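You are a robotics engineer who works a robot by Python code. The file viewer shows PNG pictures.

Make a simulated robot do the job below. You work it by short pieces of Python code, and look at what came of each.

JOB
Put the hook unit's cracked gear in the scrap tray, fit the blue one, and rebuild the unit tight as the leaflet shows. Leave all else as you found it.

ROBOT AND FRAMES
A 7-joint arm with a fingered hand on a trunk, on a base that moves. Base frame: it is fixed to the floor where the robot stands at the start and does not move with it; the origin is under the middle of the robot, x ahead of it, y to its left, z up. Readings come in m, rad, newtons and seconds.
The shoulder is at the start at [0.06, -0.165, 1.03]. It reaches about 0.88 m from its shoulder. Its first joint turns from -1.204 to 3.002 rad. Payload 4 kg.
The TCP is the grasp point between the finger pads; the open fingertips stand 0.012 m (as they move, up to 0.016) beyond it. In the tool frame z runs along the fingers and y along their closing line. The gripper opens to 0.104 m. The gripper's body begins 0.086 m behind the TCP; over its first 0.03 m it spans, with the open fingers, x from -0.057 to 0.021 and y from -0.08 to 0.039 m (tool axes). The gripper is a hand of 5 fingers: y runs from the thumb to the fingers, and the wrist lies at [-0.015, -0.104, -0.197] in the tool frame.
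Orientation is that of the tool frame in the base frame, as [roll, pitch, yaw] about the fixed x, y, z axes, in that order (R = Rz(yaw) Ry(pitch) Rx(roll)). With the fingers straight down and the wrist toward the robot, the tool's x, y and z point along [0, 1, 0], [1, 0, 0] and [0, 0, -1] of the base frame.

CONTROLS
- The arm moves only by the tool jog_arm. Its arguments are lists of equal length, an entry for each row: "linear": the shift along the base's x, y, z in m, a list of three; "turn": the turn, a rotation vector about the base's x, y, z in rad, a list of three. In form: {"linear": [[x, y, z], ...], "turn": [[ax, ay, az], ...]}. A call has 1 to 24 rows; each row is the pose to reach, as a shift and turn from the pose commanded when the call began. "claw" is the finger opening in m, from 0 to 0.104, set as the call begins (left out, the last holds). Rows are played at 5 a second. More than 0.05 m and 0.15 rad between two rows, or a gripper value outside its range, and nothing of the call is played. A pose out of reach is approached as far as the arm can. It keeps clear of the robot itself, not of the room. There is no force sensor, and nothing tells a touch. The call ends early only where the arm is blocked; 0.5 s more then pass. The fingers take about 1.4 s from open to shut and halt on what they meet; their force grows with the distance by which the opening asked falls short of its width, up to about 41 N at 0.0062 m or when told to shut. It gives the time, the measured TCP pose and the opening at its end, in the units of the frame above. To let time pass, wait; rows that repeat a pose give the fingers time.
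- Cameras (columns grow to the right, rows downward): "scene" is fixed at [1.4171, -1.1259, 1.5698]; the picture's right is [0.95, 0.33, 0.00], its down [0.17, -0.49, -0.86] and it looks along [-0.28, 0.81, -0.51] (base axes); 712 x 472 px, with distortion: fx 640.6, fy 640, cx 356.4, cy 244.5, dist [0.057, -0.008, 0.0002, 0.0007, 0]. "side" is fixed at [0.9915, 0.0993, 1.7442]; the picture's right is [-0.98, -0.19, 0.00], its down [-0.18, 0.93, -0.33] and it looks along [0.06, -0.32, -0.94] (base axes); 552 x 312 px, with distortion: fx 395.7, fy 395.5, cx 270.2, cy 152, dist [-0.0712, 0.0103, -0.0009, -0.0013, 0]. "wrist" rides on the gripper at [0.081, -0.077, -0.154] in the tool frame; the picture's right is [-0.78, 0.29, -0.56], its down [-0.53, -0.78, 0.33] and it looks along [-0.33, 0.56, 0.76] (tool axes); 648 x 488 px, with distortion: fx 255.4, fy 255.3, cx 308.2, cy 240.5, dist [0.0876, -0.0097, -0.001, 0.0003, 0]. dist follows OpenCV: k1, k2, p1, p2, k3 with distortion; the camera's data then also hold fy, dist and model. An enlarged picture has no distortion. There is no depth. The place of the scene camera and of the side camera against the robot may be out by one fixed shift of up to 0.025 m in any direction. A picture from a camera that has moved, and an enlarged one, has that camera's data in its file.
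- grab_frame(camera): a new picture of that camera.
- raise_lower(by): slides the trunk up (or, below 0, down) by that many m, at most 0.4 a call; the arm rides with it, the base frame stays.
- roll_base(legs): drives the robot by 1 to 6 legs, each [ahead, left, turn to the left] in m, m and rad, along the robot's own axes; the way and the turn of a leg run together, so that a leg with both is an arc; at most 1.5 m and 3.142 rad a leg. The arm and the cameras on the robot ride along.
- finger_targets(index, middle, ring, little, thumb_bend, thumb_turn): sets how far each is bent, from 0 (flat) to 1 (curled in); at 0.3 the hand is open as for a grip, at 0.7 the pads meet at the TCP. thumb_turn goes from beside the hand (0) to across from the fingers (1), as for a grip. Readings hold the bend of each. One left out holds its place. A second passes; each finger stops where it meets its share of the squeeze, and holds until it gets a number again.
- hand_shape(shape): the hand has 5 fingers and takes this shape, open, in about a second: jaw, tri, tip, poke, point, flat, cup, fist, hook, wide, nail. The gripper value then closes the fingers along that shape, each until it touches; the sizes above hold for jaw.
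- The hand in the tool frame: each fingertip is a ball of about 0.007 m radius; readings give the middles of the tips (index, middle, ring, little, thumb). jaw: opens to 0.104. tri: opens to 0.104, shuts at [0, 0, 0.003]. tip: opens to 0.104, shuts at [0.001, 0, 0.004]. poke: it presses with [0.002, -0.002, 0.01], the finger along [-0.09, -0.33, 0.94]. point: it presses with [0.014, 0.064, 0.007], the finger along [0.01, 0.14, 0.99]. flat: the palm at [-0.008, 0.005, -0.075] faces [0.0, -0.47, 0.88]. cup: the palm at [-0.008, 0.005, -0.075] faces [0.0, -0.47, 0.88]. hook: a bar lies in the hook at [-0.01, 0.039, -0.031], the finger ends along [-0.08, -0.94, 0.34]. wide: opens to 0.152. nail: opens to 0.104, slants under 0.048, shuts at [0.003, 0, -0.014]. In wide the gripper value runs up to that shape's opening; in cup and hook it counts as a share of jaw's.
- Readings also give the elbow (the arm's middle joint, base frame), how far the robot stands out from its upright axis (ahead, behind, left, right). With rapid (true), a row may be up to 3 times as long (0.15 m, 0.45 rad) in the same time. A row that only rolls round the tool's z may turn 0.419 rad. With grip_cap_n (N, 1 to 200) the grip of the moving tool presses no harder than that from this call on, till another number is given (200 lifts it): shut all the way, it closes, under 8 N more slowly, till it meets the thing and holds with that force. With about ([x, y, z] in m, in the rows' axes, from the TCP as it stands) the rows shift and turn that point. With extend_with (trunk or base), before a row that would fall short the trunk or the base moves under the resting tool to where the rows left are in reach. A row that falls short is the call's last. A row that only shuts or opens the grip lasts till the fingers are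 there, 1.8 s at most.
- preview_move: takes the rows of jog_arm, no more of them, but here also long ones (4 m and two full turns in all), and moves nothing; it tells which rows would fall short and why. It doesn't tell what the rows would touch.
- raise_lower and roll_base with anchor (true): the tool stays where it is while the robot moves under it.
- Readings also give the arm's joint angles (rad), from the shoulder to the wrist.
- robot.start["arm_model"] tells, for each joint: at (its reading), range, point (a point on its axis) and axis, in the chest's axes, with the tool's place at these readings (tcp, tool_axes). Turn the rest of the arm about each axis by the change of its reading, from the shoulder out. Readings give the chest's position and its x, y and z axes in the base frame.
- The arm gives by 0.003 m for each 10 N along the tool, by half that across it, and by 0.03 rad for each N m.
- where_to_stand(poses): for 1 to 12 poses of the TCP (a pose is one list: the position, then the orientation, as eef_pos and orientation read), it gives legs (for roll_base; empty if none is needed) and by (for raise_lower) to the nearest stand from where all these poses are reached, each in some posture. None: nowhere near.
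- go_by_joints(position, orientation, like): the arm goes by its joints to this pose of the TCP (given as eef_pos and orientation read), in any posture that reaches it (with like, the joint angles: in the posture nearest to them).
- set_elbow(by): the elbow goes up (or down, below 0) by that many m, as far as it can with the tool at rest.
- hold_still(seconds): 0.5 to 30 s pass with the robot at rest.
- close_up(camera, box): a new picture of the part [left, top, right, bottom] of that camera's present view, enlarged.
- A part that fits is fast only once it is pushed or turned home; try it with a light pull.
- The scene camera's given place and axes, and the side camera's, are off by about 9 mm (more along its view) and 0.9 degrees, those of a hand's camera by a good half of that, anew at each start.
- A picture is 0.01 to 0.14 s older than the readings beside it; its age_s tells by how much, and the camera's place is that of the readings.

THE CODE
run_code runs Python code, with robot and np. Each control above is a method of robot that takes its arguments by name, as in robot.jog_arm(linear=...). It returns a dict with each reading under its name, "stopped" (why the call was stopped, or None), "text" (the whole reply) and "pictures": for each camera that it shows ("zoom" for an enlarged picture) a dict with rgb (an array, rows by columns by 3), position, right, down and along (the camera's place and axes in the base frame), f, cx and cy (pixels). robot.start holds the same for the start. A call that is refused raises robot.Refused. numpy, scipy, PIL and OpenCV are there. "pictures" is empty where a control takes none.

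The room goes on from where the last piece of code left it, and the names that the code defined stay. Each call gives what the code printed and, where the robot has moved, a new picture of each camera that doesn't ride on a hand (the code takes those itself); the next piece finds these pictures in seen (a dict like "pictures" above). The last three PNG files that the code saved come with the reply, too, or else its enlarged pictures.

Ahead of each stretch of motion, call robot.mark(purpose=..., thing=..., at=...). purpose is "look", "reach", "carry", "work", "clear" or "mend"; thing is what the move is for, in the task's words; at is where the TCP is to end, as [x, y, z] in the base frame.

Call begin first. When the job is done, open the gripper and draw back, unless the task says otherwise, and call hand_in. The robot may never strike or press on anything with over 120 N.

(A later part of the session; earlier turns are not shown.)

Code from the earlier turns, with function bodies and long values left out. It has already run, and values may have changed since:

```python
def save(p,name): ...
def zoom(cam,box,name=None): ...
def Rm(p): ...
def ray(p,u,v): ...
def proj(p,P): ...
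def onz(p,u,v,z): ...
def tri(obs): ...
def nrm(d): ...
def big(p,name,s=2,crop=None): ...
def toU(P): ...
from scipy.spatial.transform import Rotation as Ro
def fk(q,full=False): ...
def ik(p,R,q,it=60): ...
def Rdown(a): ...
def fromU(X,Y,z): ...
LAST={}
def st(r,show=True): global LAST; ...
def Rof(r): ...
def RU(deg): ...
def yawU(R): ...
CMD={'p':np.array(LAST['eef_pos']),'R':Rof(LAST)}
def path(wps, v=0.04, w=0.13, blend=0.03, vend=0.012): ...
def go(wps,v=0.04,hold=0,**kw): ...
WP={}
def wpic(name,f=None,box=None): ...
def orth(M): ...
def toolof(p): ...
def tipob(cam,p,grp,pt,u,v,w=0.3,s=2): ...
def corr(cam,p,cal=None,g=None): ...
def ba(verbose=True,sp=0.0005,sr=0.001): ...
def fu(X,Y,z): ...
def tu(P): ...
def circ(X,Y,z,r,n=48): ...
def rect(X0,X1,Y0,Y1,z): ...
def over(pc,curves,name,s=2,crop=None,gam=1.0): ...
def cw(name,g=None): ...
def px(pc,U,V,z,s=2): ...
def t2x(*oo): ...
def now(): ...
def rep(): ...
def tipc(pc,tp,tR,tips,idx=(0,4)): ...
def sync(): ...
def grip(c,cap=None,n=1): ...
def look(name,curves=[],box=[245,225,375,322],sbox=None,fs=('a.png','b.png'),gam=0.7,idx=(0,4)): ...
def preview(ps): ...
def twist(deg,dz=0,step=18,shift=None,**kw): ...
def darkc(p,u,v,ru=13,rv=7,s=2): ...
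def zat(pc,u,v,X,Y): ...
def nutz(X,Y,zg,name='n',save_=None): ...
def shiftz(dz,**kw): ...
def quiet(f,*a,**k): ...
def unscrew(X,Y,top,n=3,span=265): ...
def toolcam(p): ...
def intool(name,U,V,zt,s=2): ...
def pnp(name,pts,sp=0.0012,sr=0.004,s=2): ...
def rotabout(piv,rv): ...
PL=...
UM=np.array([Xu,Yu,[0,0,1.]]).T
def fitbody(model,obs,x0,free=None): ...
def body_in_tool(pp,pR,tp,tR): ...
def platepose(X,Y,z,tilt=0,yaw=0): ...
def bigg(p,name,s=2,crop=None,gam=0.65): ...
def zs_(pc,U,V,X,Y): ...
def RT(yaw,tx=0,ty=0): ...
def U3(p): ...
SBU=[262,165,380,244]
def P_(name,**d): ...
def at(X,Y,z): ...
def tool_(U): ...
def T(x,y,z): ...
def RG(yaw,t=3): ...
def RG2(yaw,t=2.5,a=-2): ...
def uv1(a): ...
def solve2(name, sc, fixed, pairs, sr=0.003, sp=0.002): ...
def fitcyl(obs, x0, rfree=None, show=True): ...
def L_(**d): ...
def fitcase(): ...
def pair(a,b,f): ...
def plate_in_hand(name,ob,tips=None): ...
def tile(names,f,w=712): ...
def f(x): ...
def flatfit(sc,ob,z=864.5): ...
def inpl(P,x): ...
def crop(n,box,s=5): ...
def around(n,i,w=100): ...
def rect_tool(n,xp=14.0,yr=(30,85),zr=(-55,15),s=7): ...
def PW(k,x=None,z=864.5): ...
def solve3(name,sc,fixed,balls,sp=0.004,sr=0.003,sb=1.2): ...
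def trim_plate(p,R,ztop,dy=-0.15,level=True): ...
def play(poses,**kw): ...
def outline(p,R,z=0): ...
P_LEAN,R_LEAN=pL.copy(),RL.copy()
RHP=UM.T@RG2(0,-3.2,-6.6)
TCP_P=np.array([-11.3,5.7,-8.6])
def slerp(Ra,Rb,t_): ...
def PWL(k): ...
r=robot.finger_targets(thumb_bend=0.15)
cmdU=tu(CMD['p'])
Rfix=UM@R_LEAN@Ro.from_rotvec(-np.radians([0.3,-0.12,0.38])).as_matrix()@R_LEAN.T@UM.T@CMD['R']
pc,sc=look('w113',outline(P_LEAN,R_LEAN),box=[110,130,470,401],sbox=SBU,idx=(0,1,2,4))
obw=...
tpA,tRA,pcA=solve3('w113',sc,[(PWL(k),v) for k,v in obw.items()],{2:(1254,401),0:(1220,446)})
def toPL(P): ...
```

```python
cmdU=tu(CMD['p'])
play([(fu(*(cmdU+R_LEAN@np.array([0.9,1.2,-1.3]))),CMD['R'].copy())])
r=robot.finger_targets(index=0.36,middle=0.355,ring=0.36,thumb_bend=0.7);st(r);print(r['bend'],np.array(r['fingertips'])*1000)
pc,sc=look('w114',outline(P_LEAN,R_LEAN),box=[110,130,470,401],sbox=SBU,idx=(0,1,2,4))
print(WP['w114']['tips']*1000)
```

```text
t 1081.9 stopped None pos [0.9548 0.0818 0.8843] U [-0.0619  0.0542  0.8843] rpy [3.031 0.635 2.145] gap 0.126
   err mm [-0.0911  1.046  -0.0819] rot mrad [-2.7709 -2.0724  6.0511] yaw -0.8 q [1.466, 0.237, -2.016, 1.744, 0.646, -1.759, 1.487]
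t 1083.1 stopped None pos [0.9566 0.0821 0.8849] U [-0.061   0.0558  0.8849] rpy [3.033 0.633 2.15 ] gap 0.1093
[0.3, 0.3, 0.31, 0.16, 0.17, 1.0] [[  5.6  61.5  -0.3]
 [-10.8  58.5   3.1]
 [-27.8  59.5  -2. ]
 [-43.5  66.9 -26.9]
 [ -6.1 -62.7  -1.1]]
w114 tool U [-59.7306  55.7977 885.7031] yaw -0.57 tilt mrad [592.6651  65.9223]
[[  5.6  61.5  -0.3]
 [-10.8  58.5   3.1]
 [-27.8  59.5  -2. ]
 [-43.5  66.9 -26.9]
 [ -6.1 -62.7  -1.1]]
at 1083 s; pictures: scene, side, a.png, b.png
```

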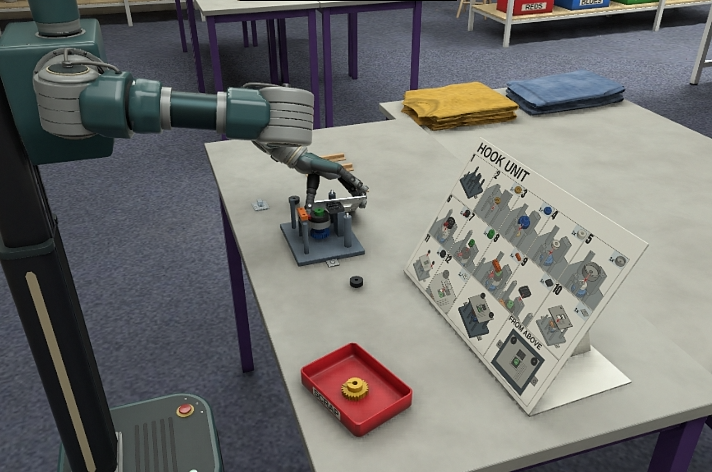

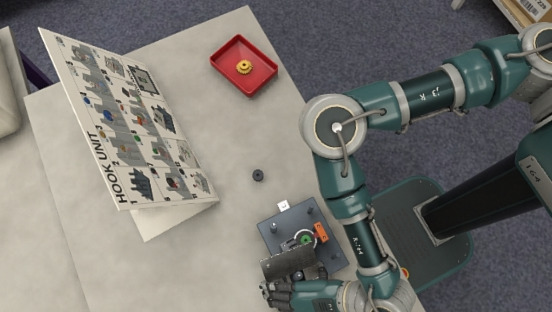

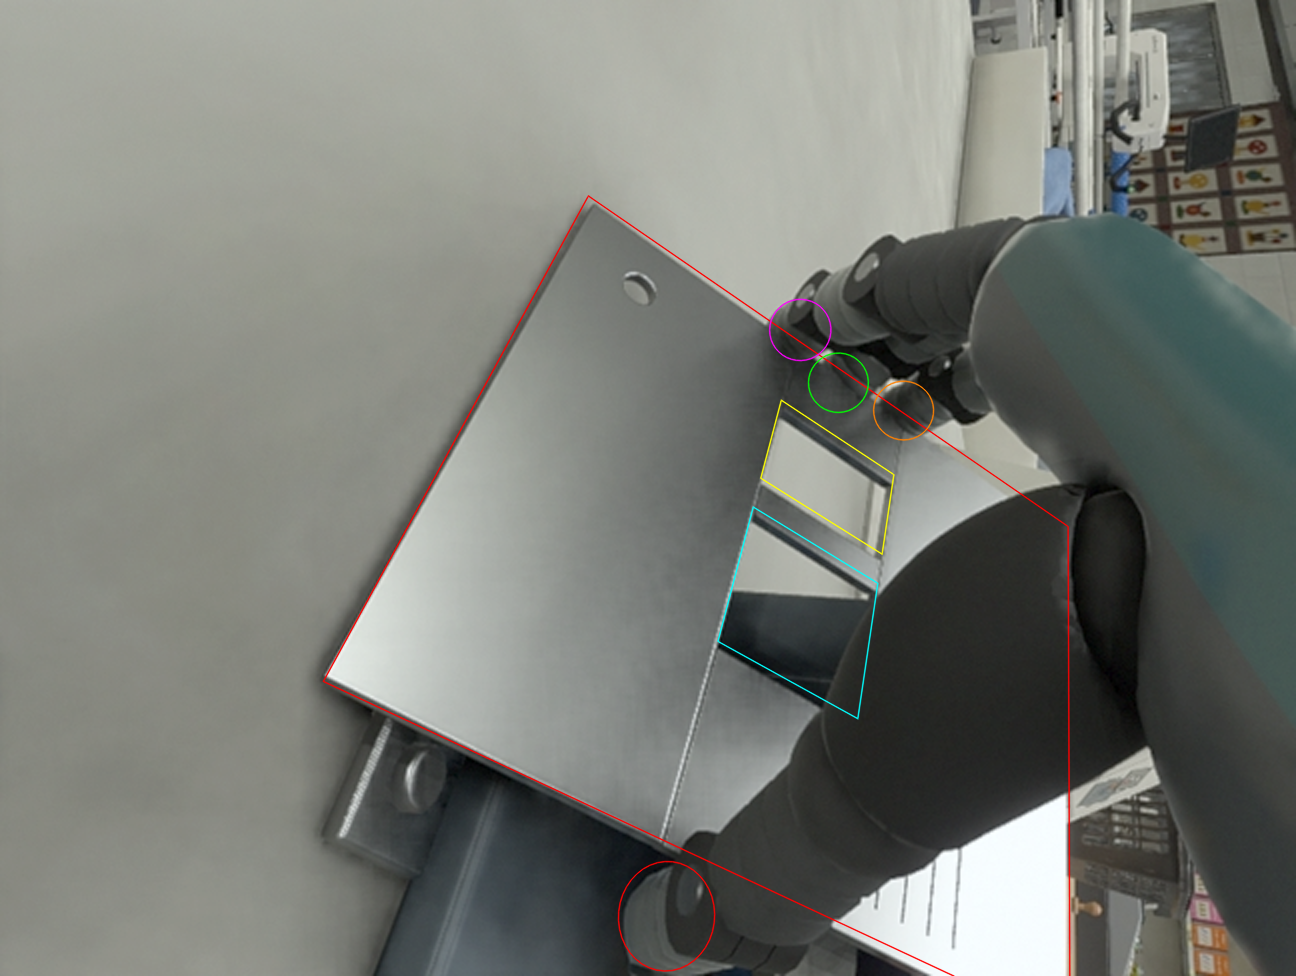

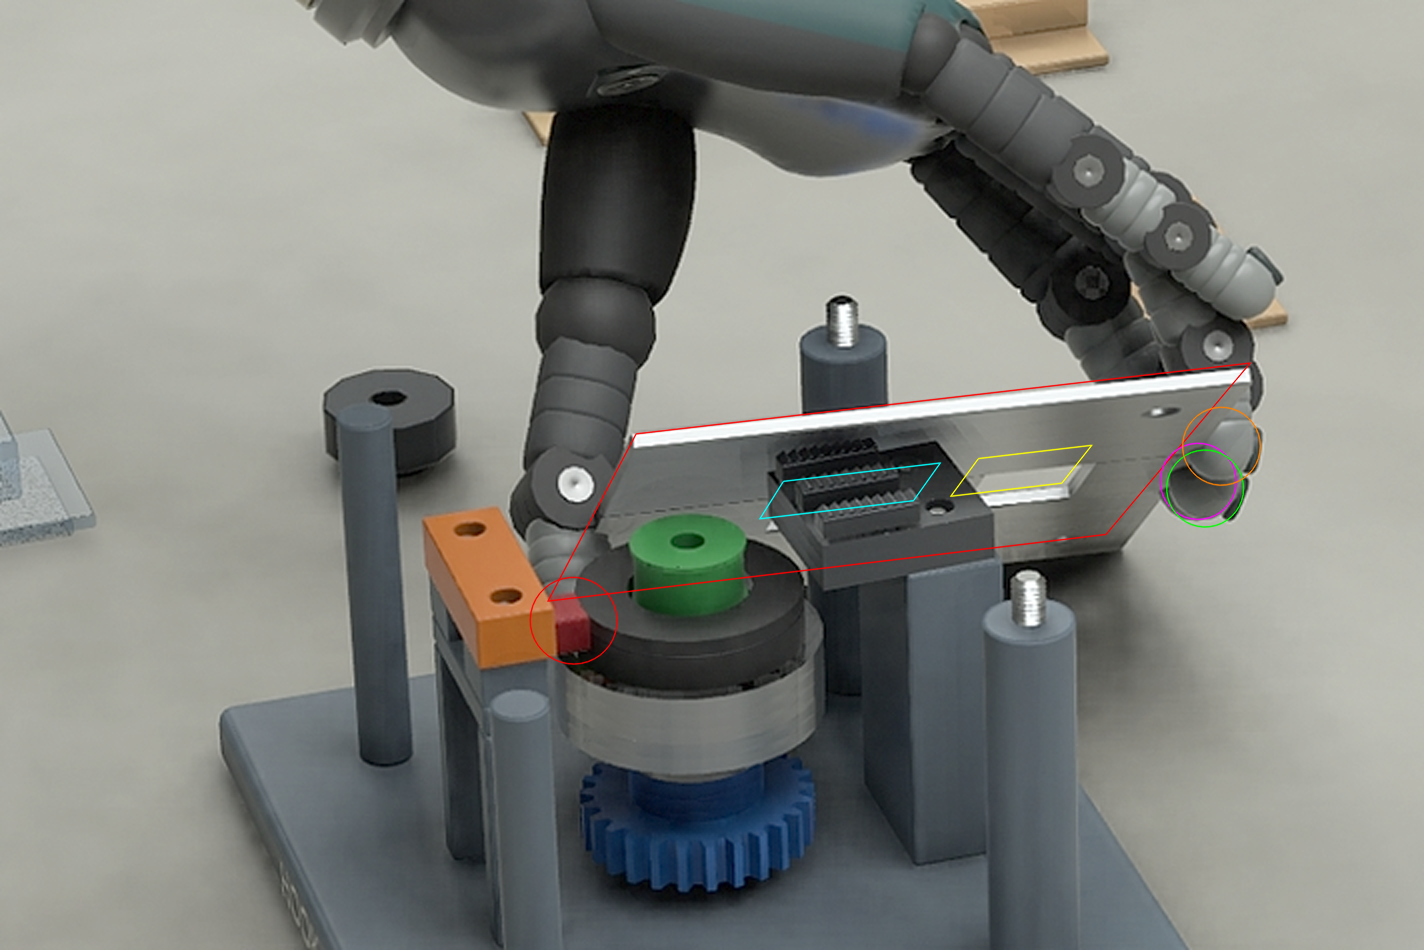

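```python
cmdU=tu(CMD['p']);R_HOLD=CMD['R'].copy()
play(path_soft([(fu(*(cmdU+[0.6,0,6.5])),R_HOLD)],v=0.003))
print(LAST['bend'],np.array(LAST['fingertips'])*1000)
pc,sc=look('w115',[],box=[110,130,470,401],sbox=SBU,idx=())
d=zoom('side',[240,222,360,312]);WP['d115']=d;dc=corr('d',d);over(dc,[],'c.png',gam=0.7)
```

```text
t 1084.1 stopped None pos [0.9557 0.0817 0.8895] U [-0.0613  0.0549  0.8895] rpy [3.033 0.632 2.148] gap 0.1102
   err mm [ 0.4436  1.422  -1.3819] rot mrad [-1.1211  0.9055  7.8696] yaw -0.7 q [1.475, 0.244, -2.009, 1.758, 0.651, -1.766, 1.484]
[0.3, 0.3, 0.31, 0.16, 0.07, 1.0] [[  7.3  61.2   1.1]
 [-10.8  58.5   3.1]
 [-27.8  59.5  -2. ]
 [-43.5  66.9 -26.9]
 [ -4.2 -64.2  -0.6]]
w115 tool U [-60.4555  54.6144 890.261 ] yaw -0.75 tilt mrad [594.6784  62.0777]
at 1084 s; pictures: scene, side, a.png, b.png, c.png
```

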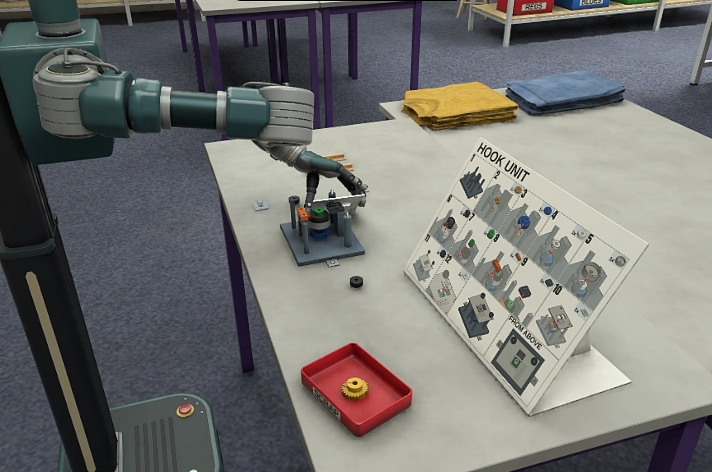

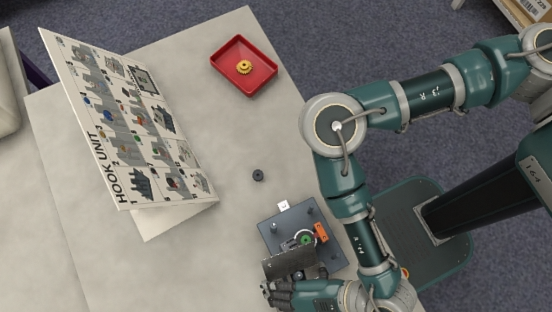

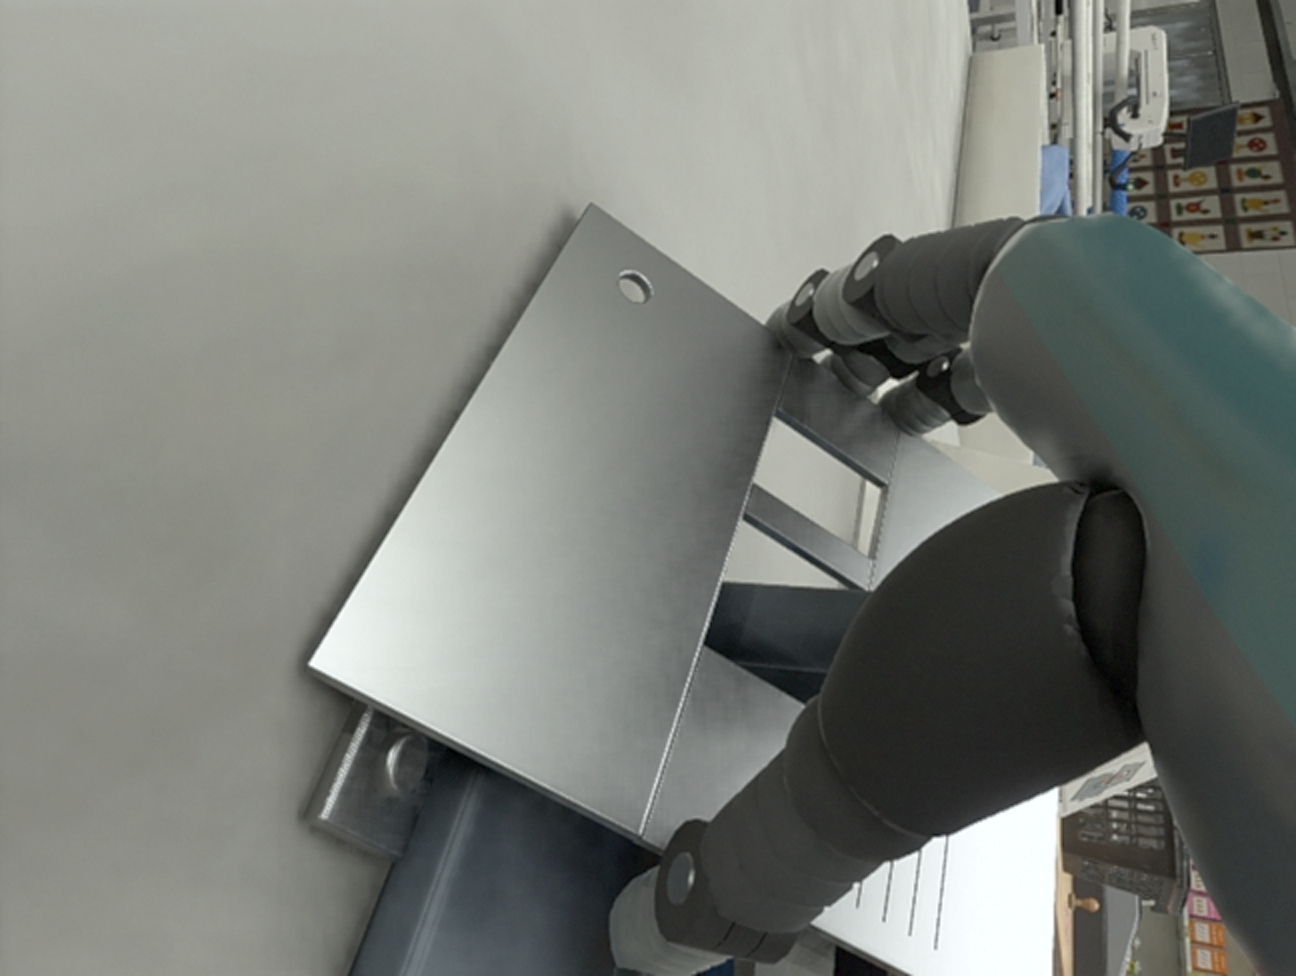

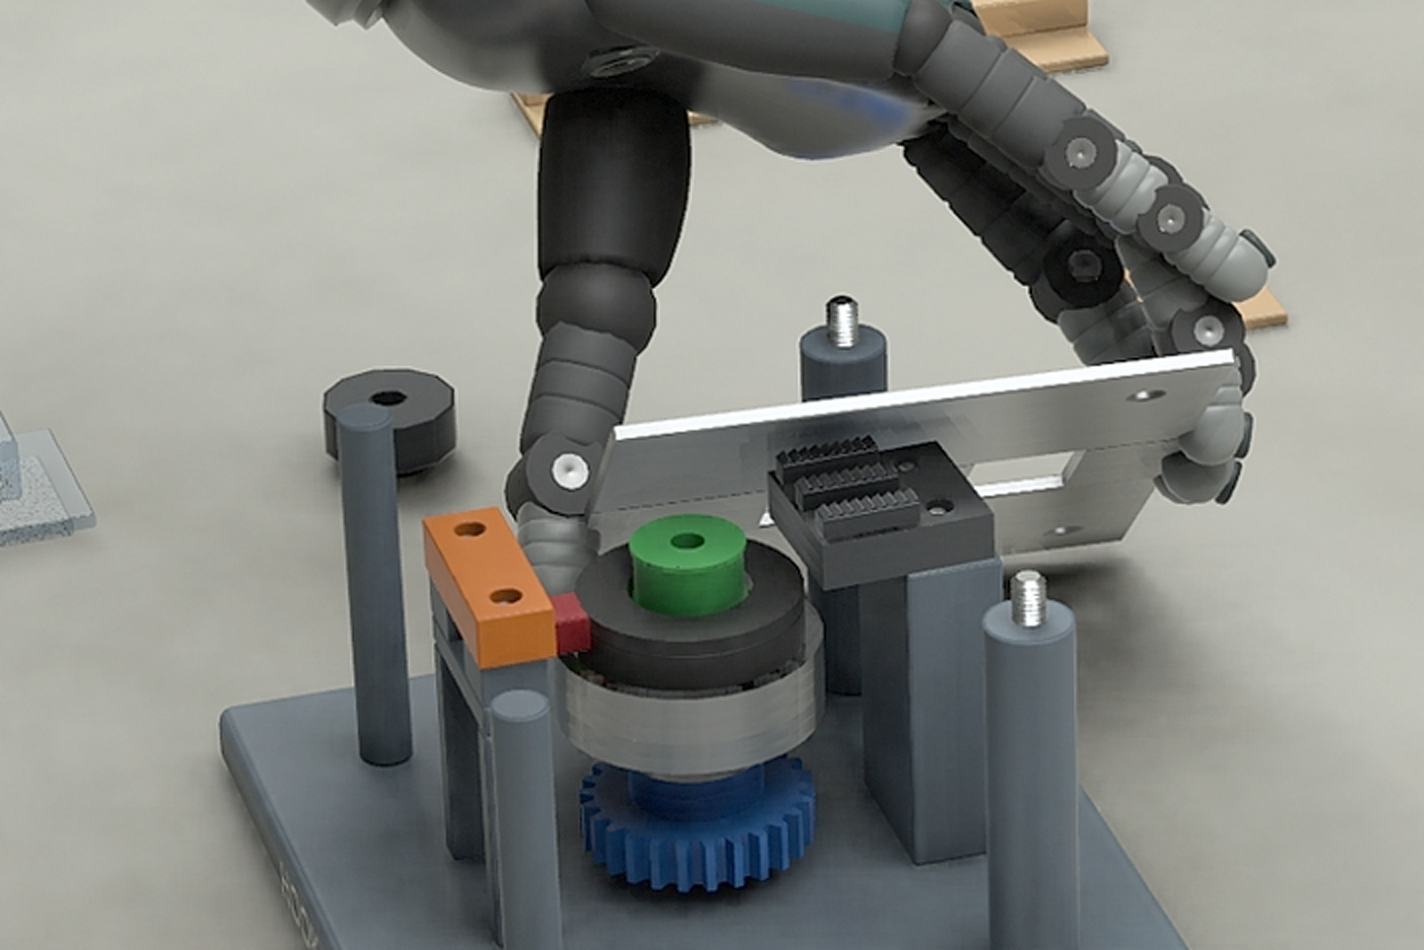

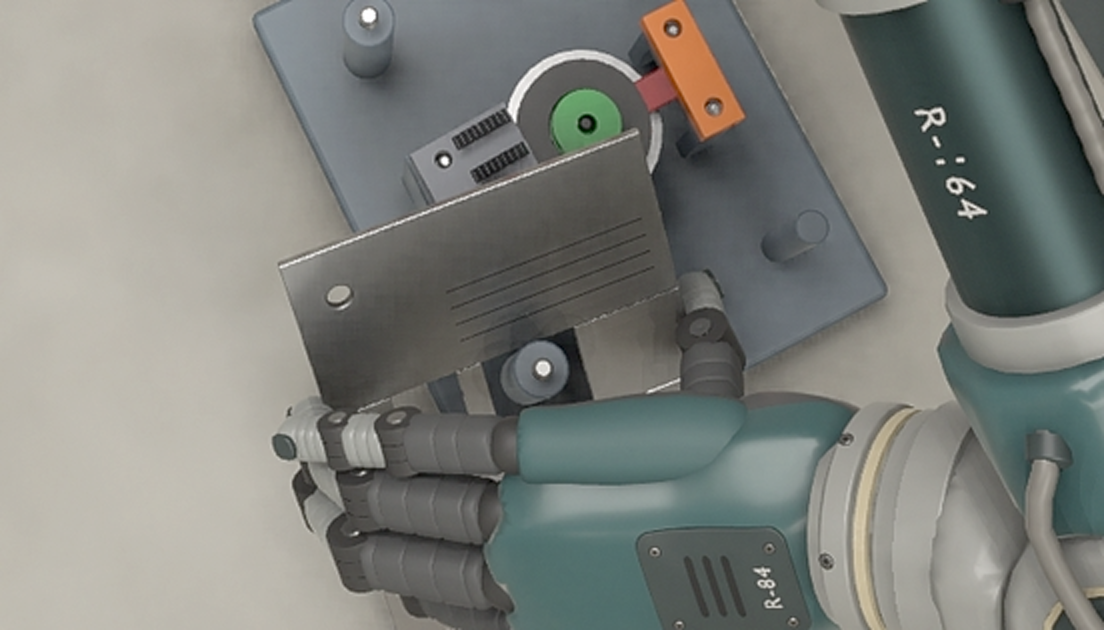

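```python
os_=dict(FR=(613,427),FRu=(617,439),BR=(1231,350),BRu=(1233,362),hRu=(1146,395),BLu=(1122,540),hLu=(1061,529))
od_=dict(FR=(638,132),BR=(279,266),hR=(339,297),sRf=(678,288),winRf=(573,330))
ow_=dict(FL=(308,662),BL=(591,203),hL=(635,286),sLf=(641,836),winLf=(702,646),winLb=(743,512),slotLb=(777,406),slotRb=(888,483),slotRf=(870,561))
def state(name,sc,dc,os_,od_,ow_,x0,balls={}):
    p_,R_=fitbody(PL,[(sc,os_),(dc,od_)],x0)
    for k in ('FLu','BLu','FRu','BRu'): print(' ',k,(R_@np.array(PL[k])+p_).round(1),end='')
    print()
    tp_,tR_,pc_=solve3(name,sc,[(fu(*(R_@np.array(PL[k],float)+p_)),v) for k,v in ow_.items()],balls,sp=0.002)
    for i in (0,1,2,4): print(' tip',i,(R_.T@(tu(tp_+tR_@WP[name]['tips'][i])-p_)).round(1))
    print(' rel rot',np.degrees(Ro.from_matrix((R_.T@UM.T@tR_)@RHP.T).as_rotvec()).round(2),'tcp',(R_.T@(tu(tp_)-p_)).round(1))
    return p_,R_,tp_,tR_
x0=list(P_LEAN)+list(Ro.from_matrix(R_LEAN).as_rotvec())
pA,RA,tpA,tRA=state('w115',sc,dc,os_,od_,ow_,x0)
print('change',pA-P_LEAN,np.degrees(Ro.from_matrix(R_LEAN.T@RA).as_rotvec()))
print('dog corners in plate',[(RA.T@(np.array(a)-pA)).round(1) for a in ([-16,53,931.7],[-16,19,931.7],[-13,40,936],[-13,20,936],[-9.3,0,928.3])])
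zc=pA[2]-(RA[0,2]*(-56-pA[0])+RA[1,2]*(46.2-pA[1])+1.5)/RA[2,2];print('post in window',RA.T@(np.array([-56,46.2,zc])-pA))
```

```text
body pos [-60.0817  49.3788 901.9812] rot deg [ -1.044  -40.039   -6.4543] rms 0.7 max 1.2
  FLu [-119.1    5.1  851.8]  BLu [-106.9  115.7  854.1]  FRu [ -8.5  -9.1 945.4]  BRu [  3.7 101.6 947.7]
w115 tool [-61.0786  55.5351 890.4026] vs cmd [-0.6786  1.8722 -0.4793] yaw -0.75 tilt [595.9  61.4] res [-0.3  1.5  0.1 -0.7 -0.3  0.9 -0.4 -0.3  0.  -3.7  0.3 -0.9 -0.6  1.  -0.4  1.2  1.9  1.1]
 tip 0 [-18.1  66.4  -1.7]
 tip 1 [-0.1 64.6 -5.1]
 tip 2 [17.2 65.7 -1. ]
 tip 4 [ -2.5 -57.9 -14.7]
 rel rot [-0.17  0.47  2.25] tcp [-8.8  5.8 -7.9]
change [-0.0971 -0.8311  1.9993] [ 0.0368 -0.5259 -2.2075]
dog corners in plate [array([52.2,  9.1, -5.3]), array([ 55.6, -24.7,  -7.2]), array([58.6, -3.4, -4.6]), array([ 60.5, -23.3,  -5.7]), array([ 60.3, -43. , -15.1])]
post in window [ 4.4929 -2.6763 -1.5   ]
at 1084 s; pictures: none, as the robot has not moved
```

```python
def plate_to(p_now,R_now,p_new,R_new,cmd=None):
    # commanded pose that takes the plate from (p_now,R_now) to (p_new,R_new); U frame, mm
    cp_,cR_=(tu(CMD['p']),CMD['R']) if cmd is None else cmd
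    dv=np.array([-1.0,1.5,0.0])
    Qu=R_new@R_now.T
    tn=np.array(p_new,float)+Qu@(cp_+dv-p_now)-dv
    return fu(*tn),UM@Qu@UM.T@cR_
def Rpl(tilt,yaw): return Ro.from_rotvec([0,0,np.radians(yaw)]).as_matrix()@Ro.from_rotvec([0,-np.radians(tilt),0]).as_matrix()
print(np.degrees(Ro.from_matrix(RA).as_euler('xyz')))
w1=plate_to(pA,RA,[-56.5,49.2,915],Rpl(35,-4.5))
print(tu(w1[0])-tu(CMD['p']))
play(path_soft([w1],v=0.005))
print(LAST['bend'],np.array(LAST['fingertips'])*1000)
pc,sc=look('w116',[],box=[110,130,470,401],sbox=SBU,idx=())
d=zoom('side',[240,222,360,312]);WP['d116']=d;dc=corr('d',d);over(dc,[],'c.png',gam=0.7)
```

```text
[  1.5716 -40.0047  -7.3026]
[ 2.4131 -0.3802 13.1165]
t 1086.0 stopped None pos [0.9575 0.0779 0.9026] U [-0.0571  0.054   0.9026] rpy [3.048 0.545 2.179] gap 0.1102
   err mm [ 1.0763 -0.2321 -1.3984] rot mrad [ 1.3203 -4.6442 -1.7894] yaw 0.1 q [1.501, 0.325, -1.969, 1.841, 0.649, -1.71, 1.484]
[0.3, 0.3, 0.31, 0.16, 0.07, 0.99] [[  7.3  61.2   1.1]
 [-10.8  58.5   3.1]
 [-27.8  59.5  -2. ]
 [-43.5  66.9 -26.9]
 [ -4.2 -64.2  -0.6]]
w116 tool U [-59.0267  54.1399 903.9708] yaw 0.3 tilt mrad [519.8339  69.5489]
at 1086 s; pictures: scene, side, a.png, b.png, c.png
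```

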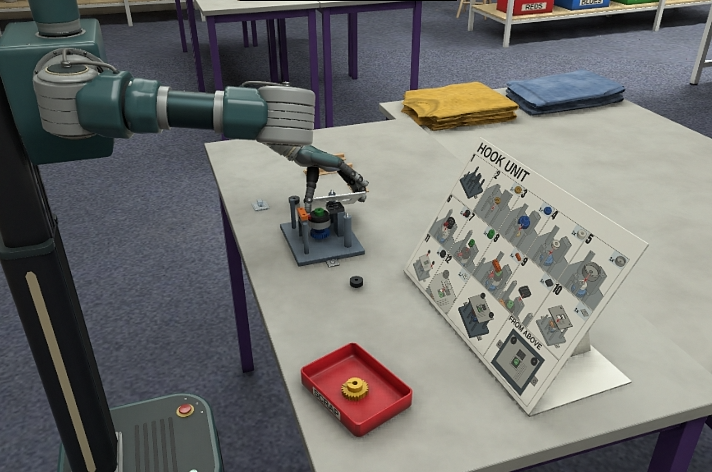

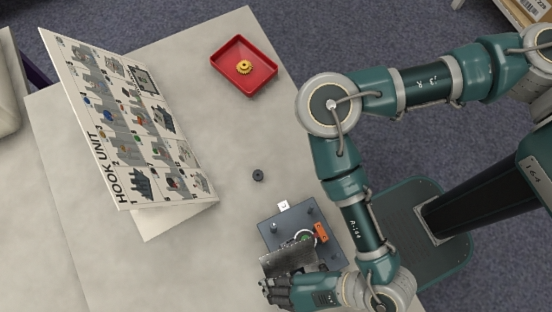

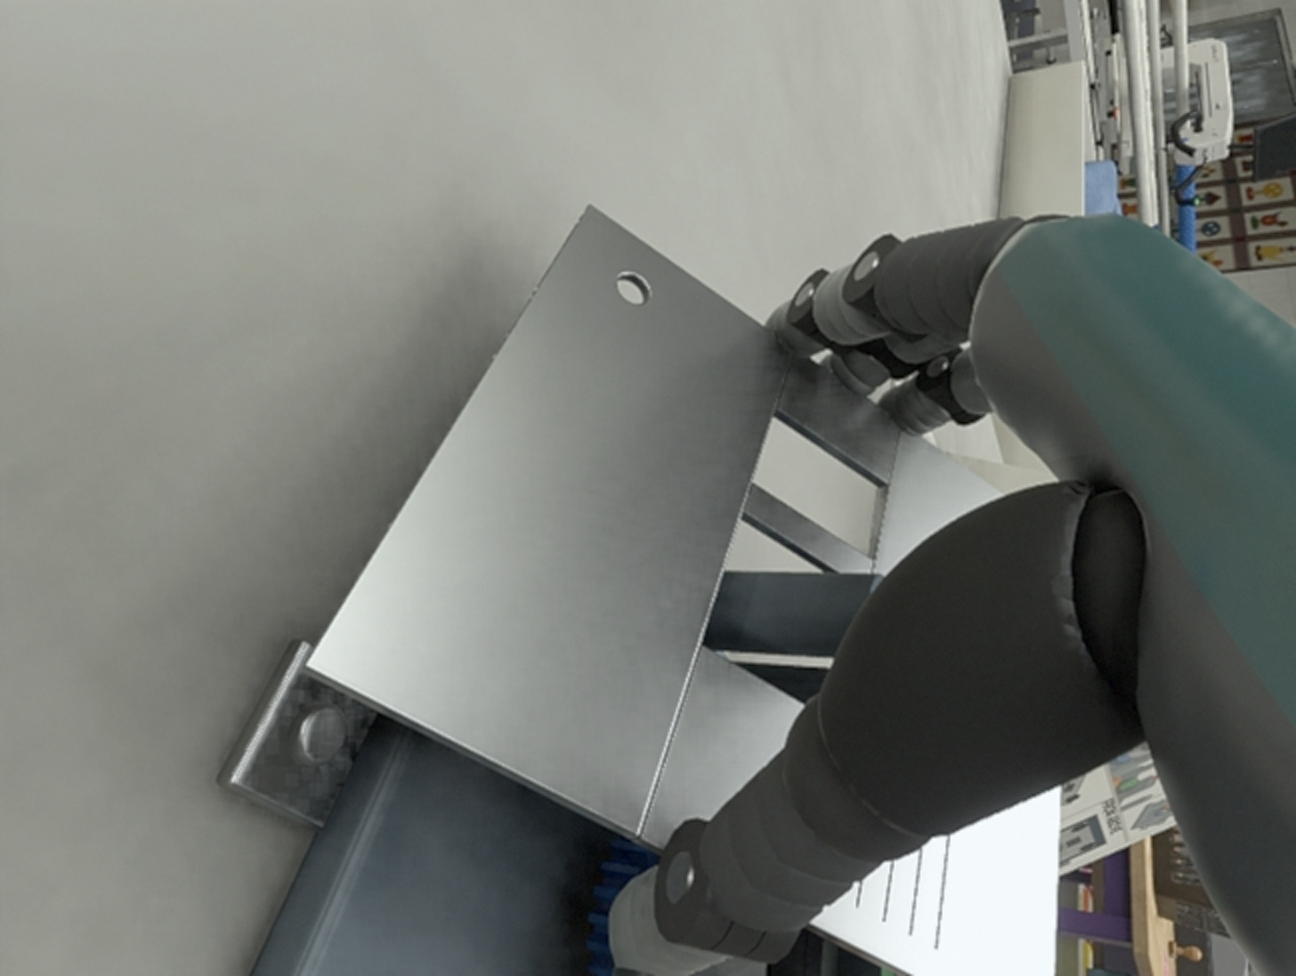

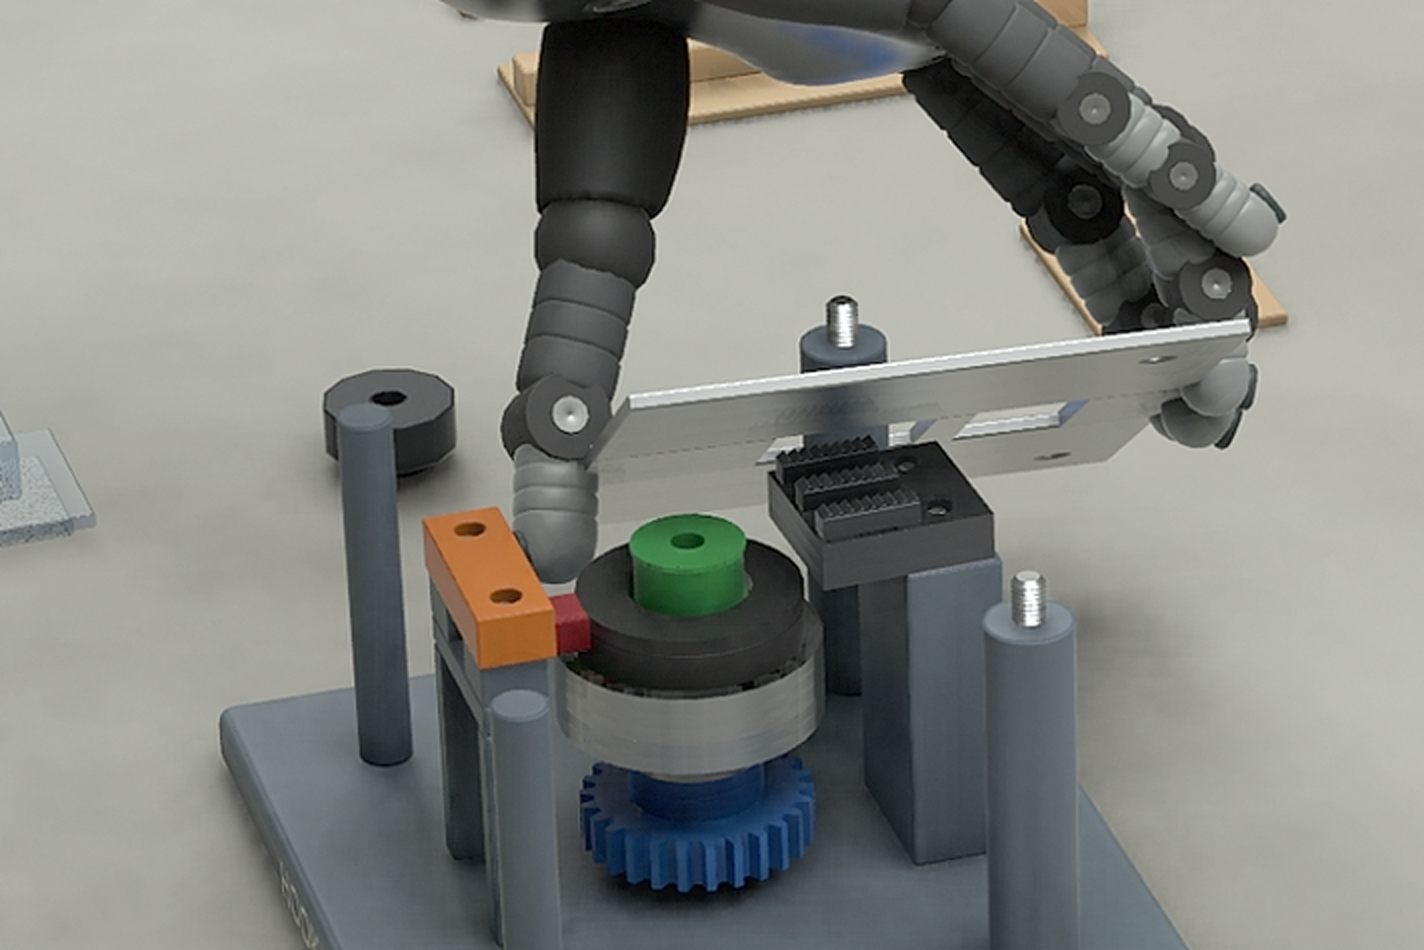

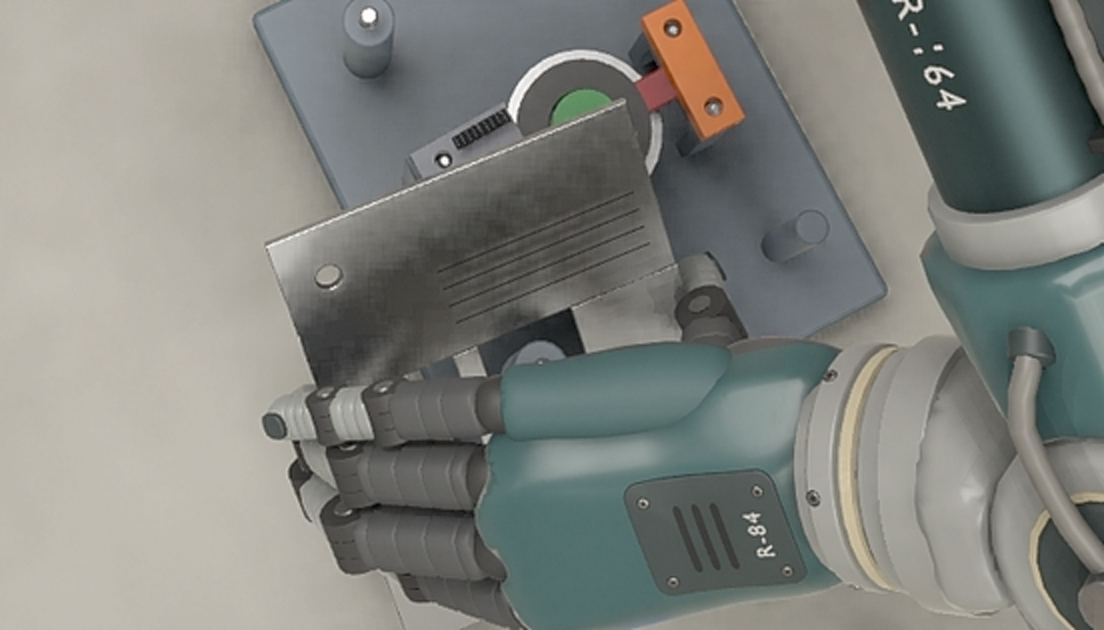

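```python
os_=dict(FR=(630,395),FRu=(633,408),BR=(1249,319),BRu=(1250,333),hRu=(1159,358),BLu=(1108,460),hLu=(1054,456))
od_=dict(FR=(624,102),BR=(266,245),hR=(328,276),winRf=(571,309))
ow_=dict(FL=(306,662),BL=(589,205),hL=(633,288),sLf=(639,836),winLf=(701,646),winLb=(742,512),slotLb=(776,407),slotRb=(888,483),slotRf=(870,561))
pA,RA,tpA,tRA=state('w116',sc,dc,os_,od_,ow_,[-56.5,49.2,915,0,-0.6,-0.07])
print(np.degrees(Ro.from_matrix(RA).as_euler('xyz')))
wps=[plate_to(pA,RA,p_,Rpl(a_,y_)) for p_,a_,y_ in [([-56.3,49,922.5],29,-4),([-56,49,931],20,-3),([-56,49,939.5],10,-2),([-56,48.8,948],3,-1),([-54,47,962],0,0)]]
for w in wps: print(tu(w[0]))
ps=path_soft(wps,v=0.008,w=0.055);print(len(ps))
r=preview(wps)
```

```text
body pos [-55.8502  48.7279 915.9888] rot deg [ -1.1259 -35.6974  -4.9423] rms 0.63 max 1.4
  FLu [-117.4    2.7  870.7]  BLu [-107.8  113.6  871.5]  FRu [  0.3  -8.2 955.6]  BRu [  9.9 102.7 956.5]
w116 tool [-58.0714  54.7535 904.6952] vs cmd [-0.0844  1.4708  0.6968] yaw 0.28 tilt [521.3  70.1] res [-0.5  1.8  0.5 -0.3  0.1  0.6 -0.4 -0.7 -0.4 -3.7  0.2 -0.6 -0.5  0.7 -0.3  1.1  1.8  1.1]
 tip 0 [-18.2  66.3  -1.3]
 tip 1 [-0.2 64.6 -5. ]
 tip 2 [17.1 65.7 -1.1]
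 tip 4 [ -2.5 -57.9 -14.5]
 rel rot [-0.21  1.15  2.36] tcp [-8.8  5.7 -7.6]
[  0.5374 -35.7001  -5.2818]
[-59.921   53.5059 910.9741]
[-61.4638  53.5155 920.4027]
[-63.3041  53.4624 930.2393]
[-64.472   53.1351 939.845 ]
[-62.986   51.1689 954.3572]
14
every row is in reach
fingertips at the last pose, as now bent (base frame): [[0.994, 0.126, 0.96], [1.004, 0.111, 0.957], [1.015, 0.098, 0.959], [1.029, 0.088, 0.985], [0.905, 0.038, 0.947]]
at 1086 s; pictures: scene, side
```

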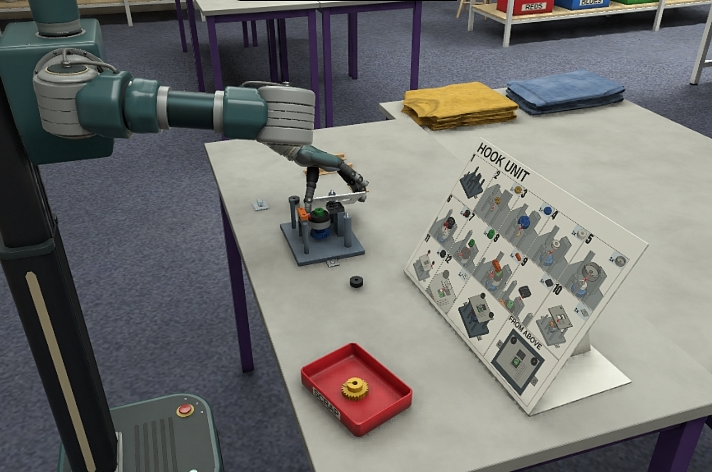

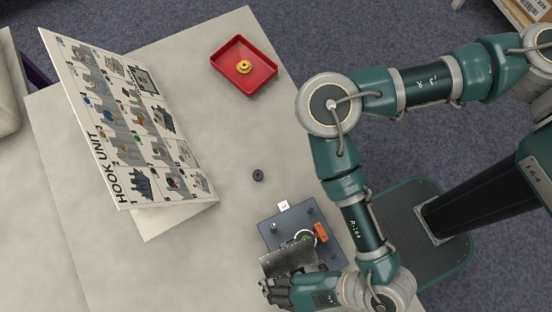

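```python
play(ps)
print(LAST['bend'],np.array(LAST['fingertips'])*1000)
pc,sc=look('w117',[],box=[110,130,470,401],sbox=SBU,idx=())
d=zoom('side',[240,222,360,312]);WP['d117']=d;dc=corr('d',d);over(dc,[],'c.png',gam=0.7)
```

```text
t 1089.5 stopped None pos [0.9518 0.0811 0.9544] U [-0.0632  0.0514  0.9544] rpy [ 3.025 -0.075  2.267] gap 0.1101
   err mm [0.0965 0.2886 0.0428] rot mrad [ 1.8579 -9.1252 -1.4886] yaw 1.9 q [1.478, 0.75, -1.775, 2.103, 0.593, -1.21, 1.581]
[0.3, 0.3, 0.31, 0.16, 0.07, 1.0] [[  7.3  61.2   1.1]
 [-10.8  58.5   3.1]
 [-27.8  59.5  -2. ]
 [-43.5  66.9 -26.9]
 [ -4.2 -64.2  -0.6]]
w117 tool U [-63.5286  50.5732 954.8462] yaw 2.0 tilt mrad [-80.664  112.1816]
at 1089 s; pictures: scene, side, a.png, b.png, c.png
```

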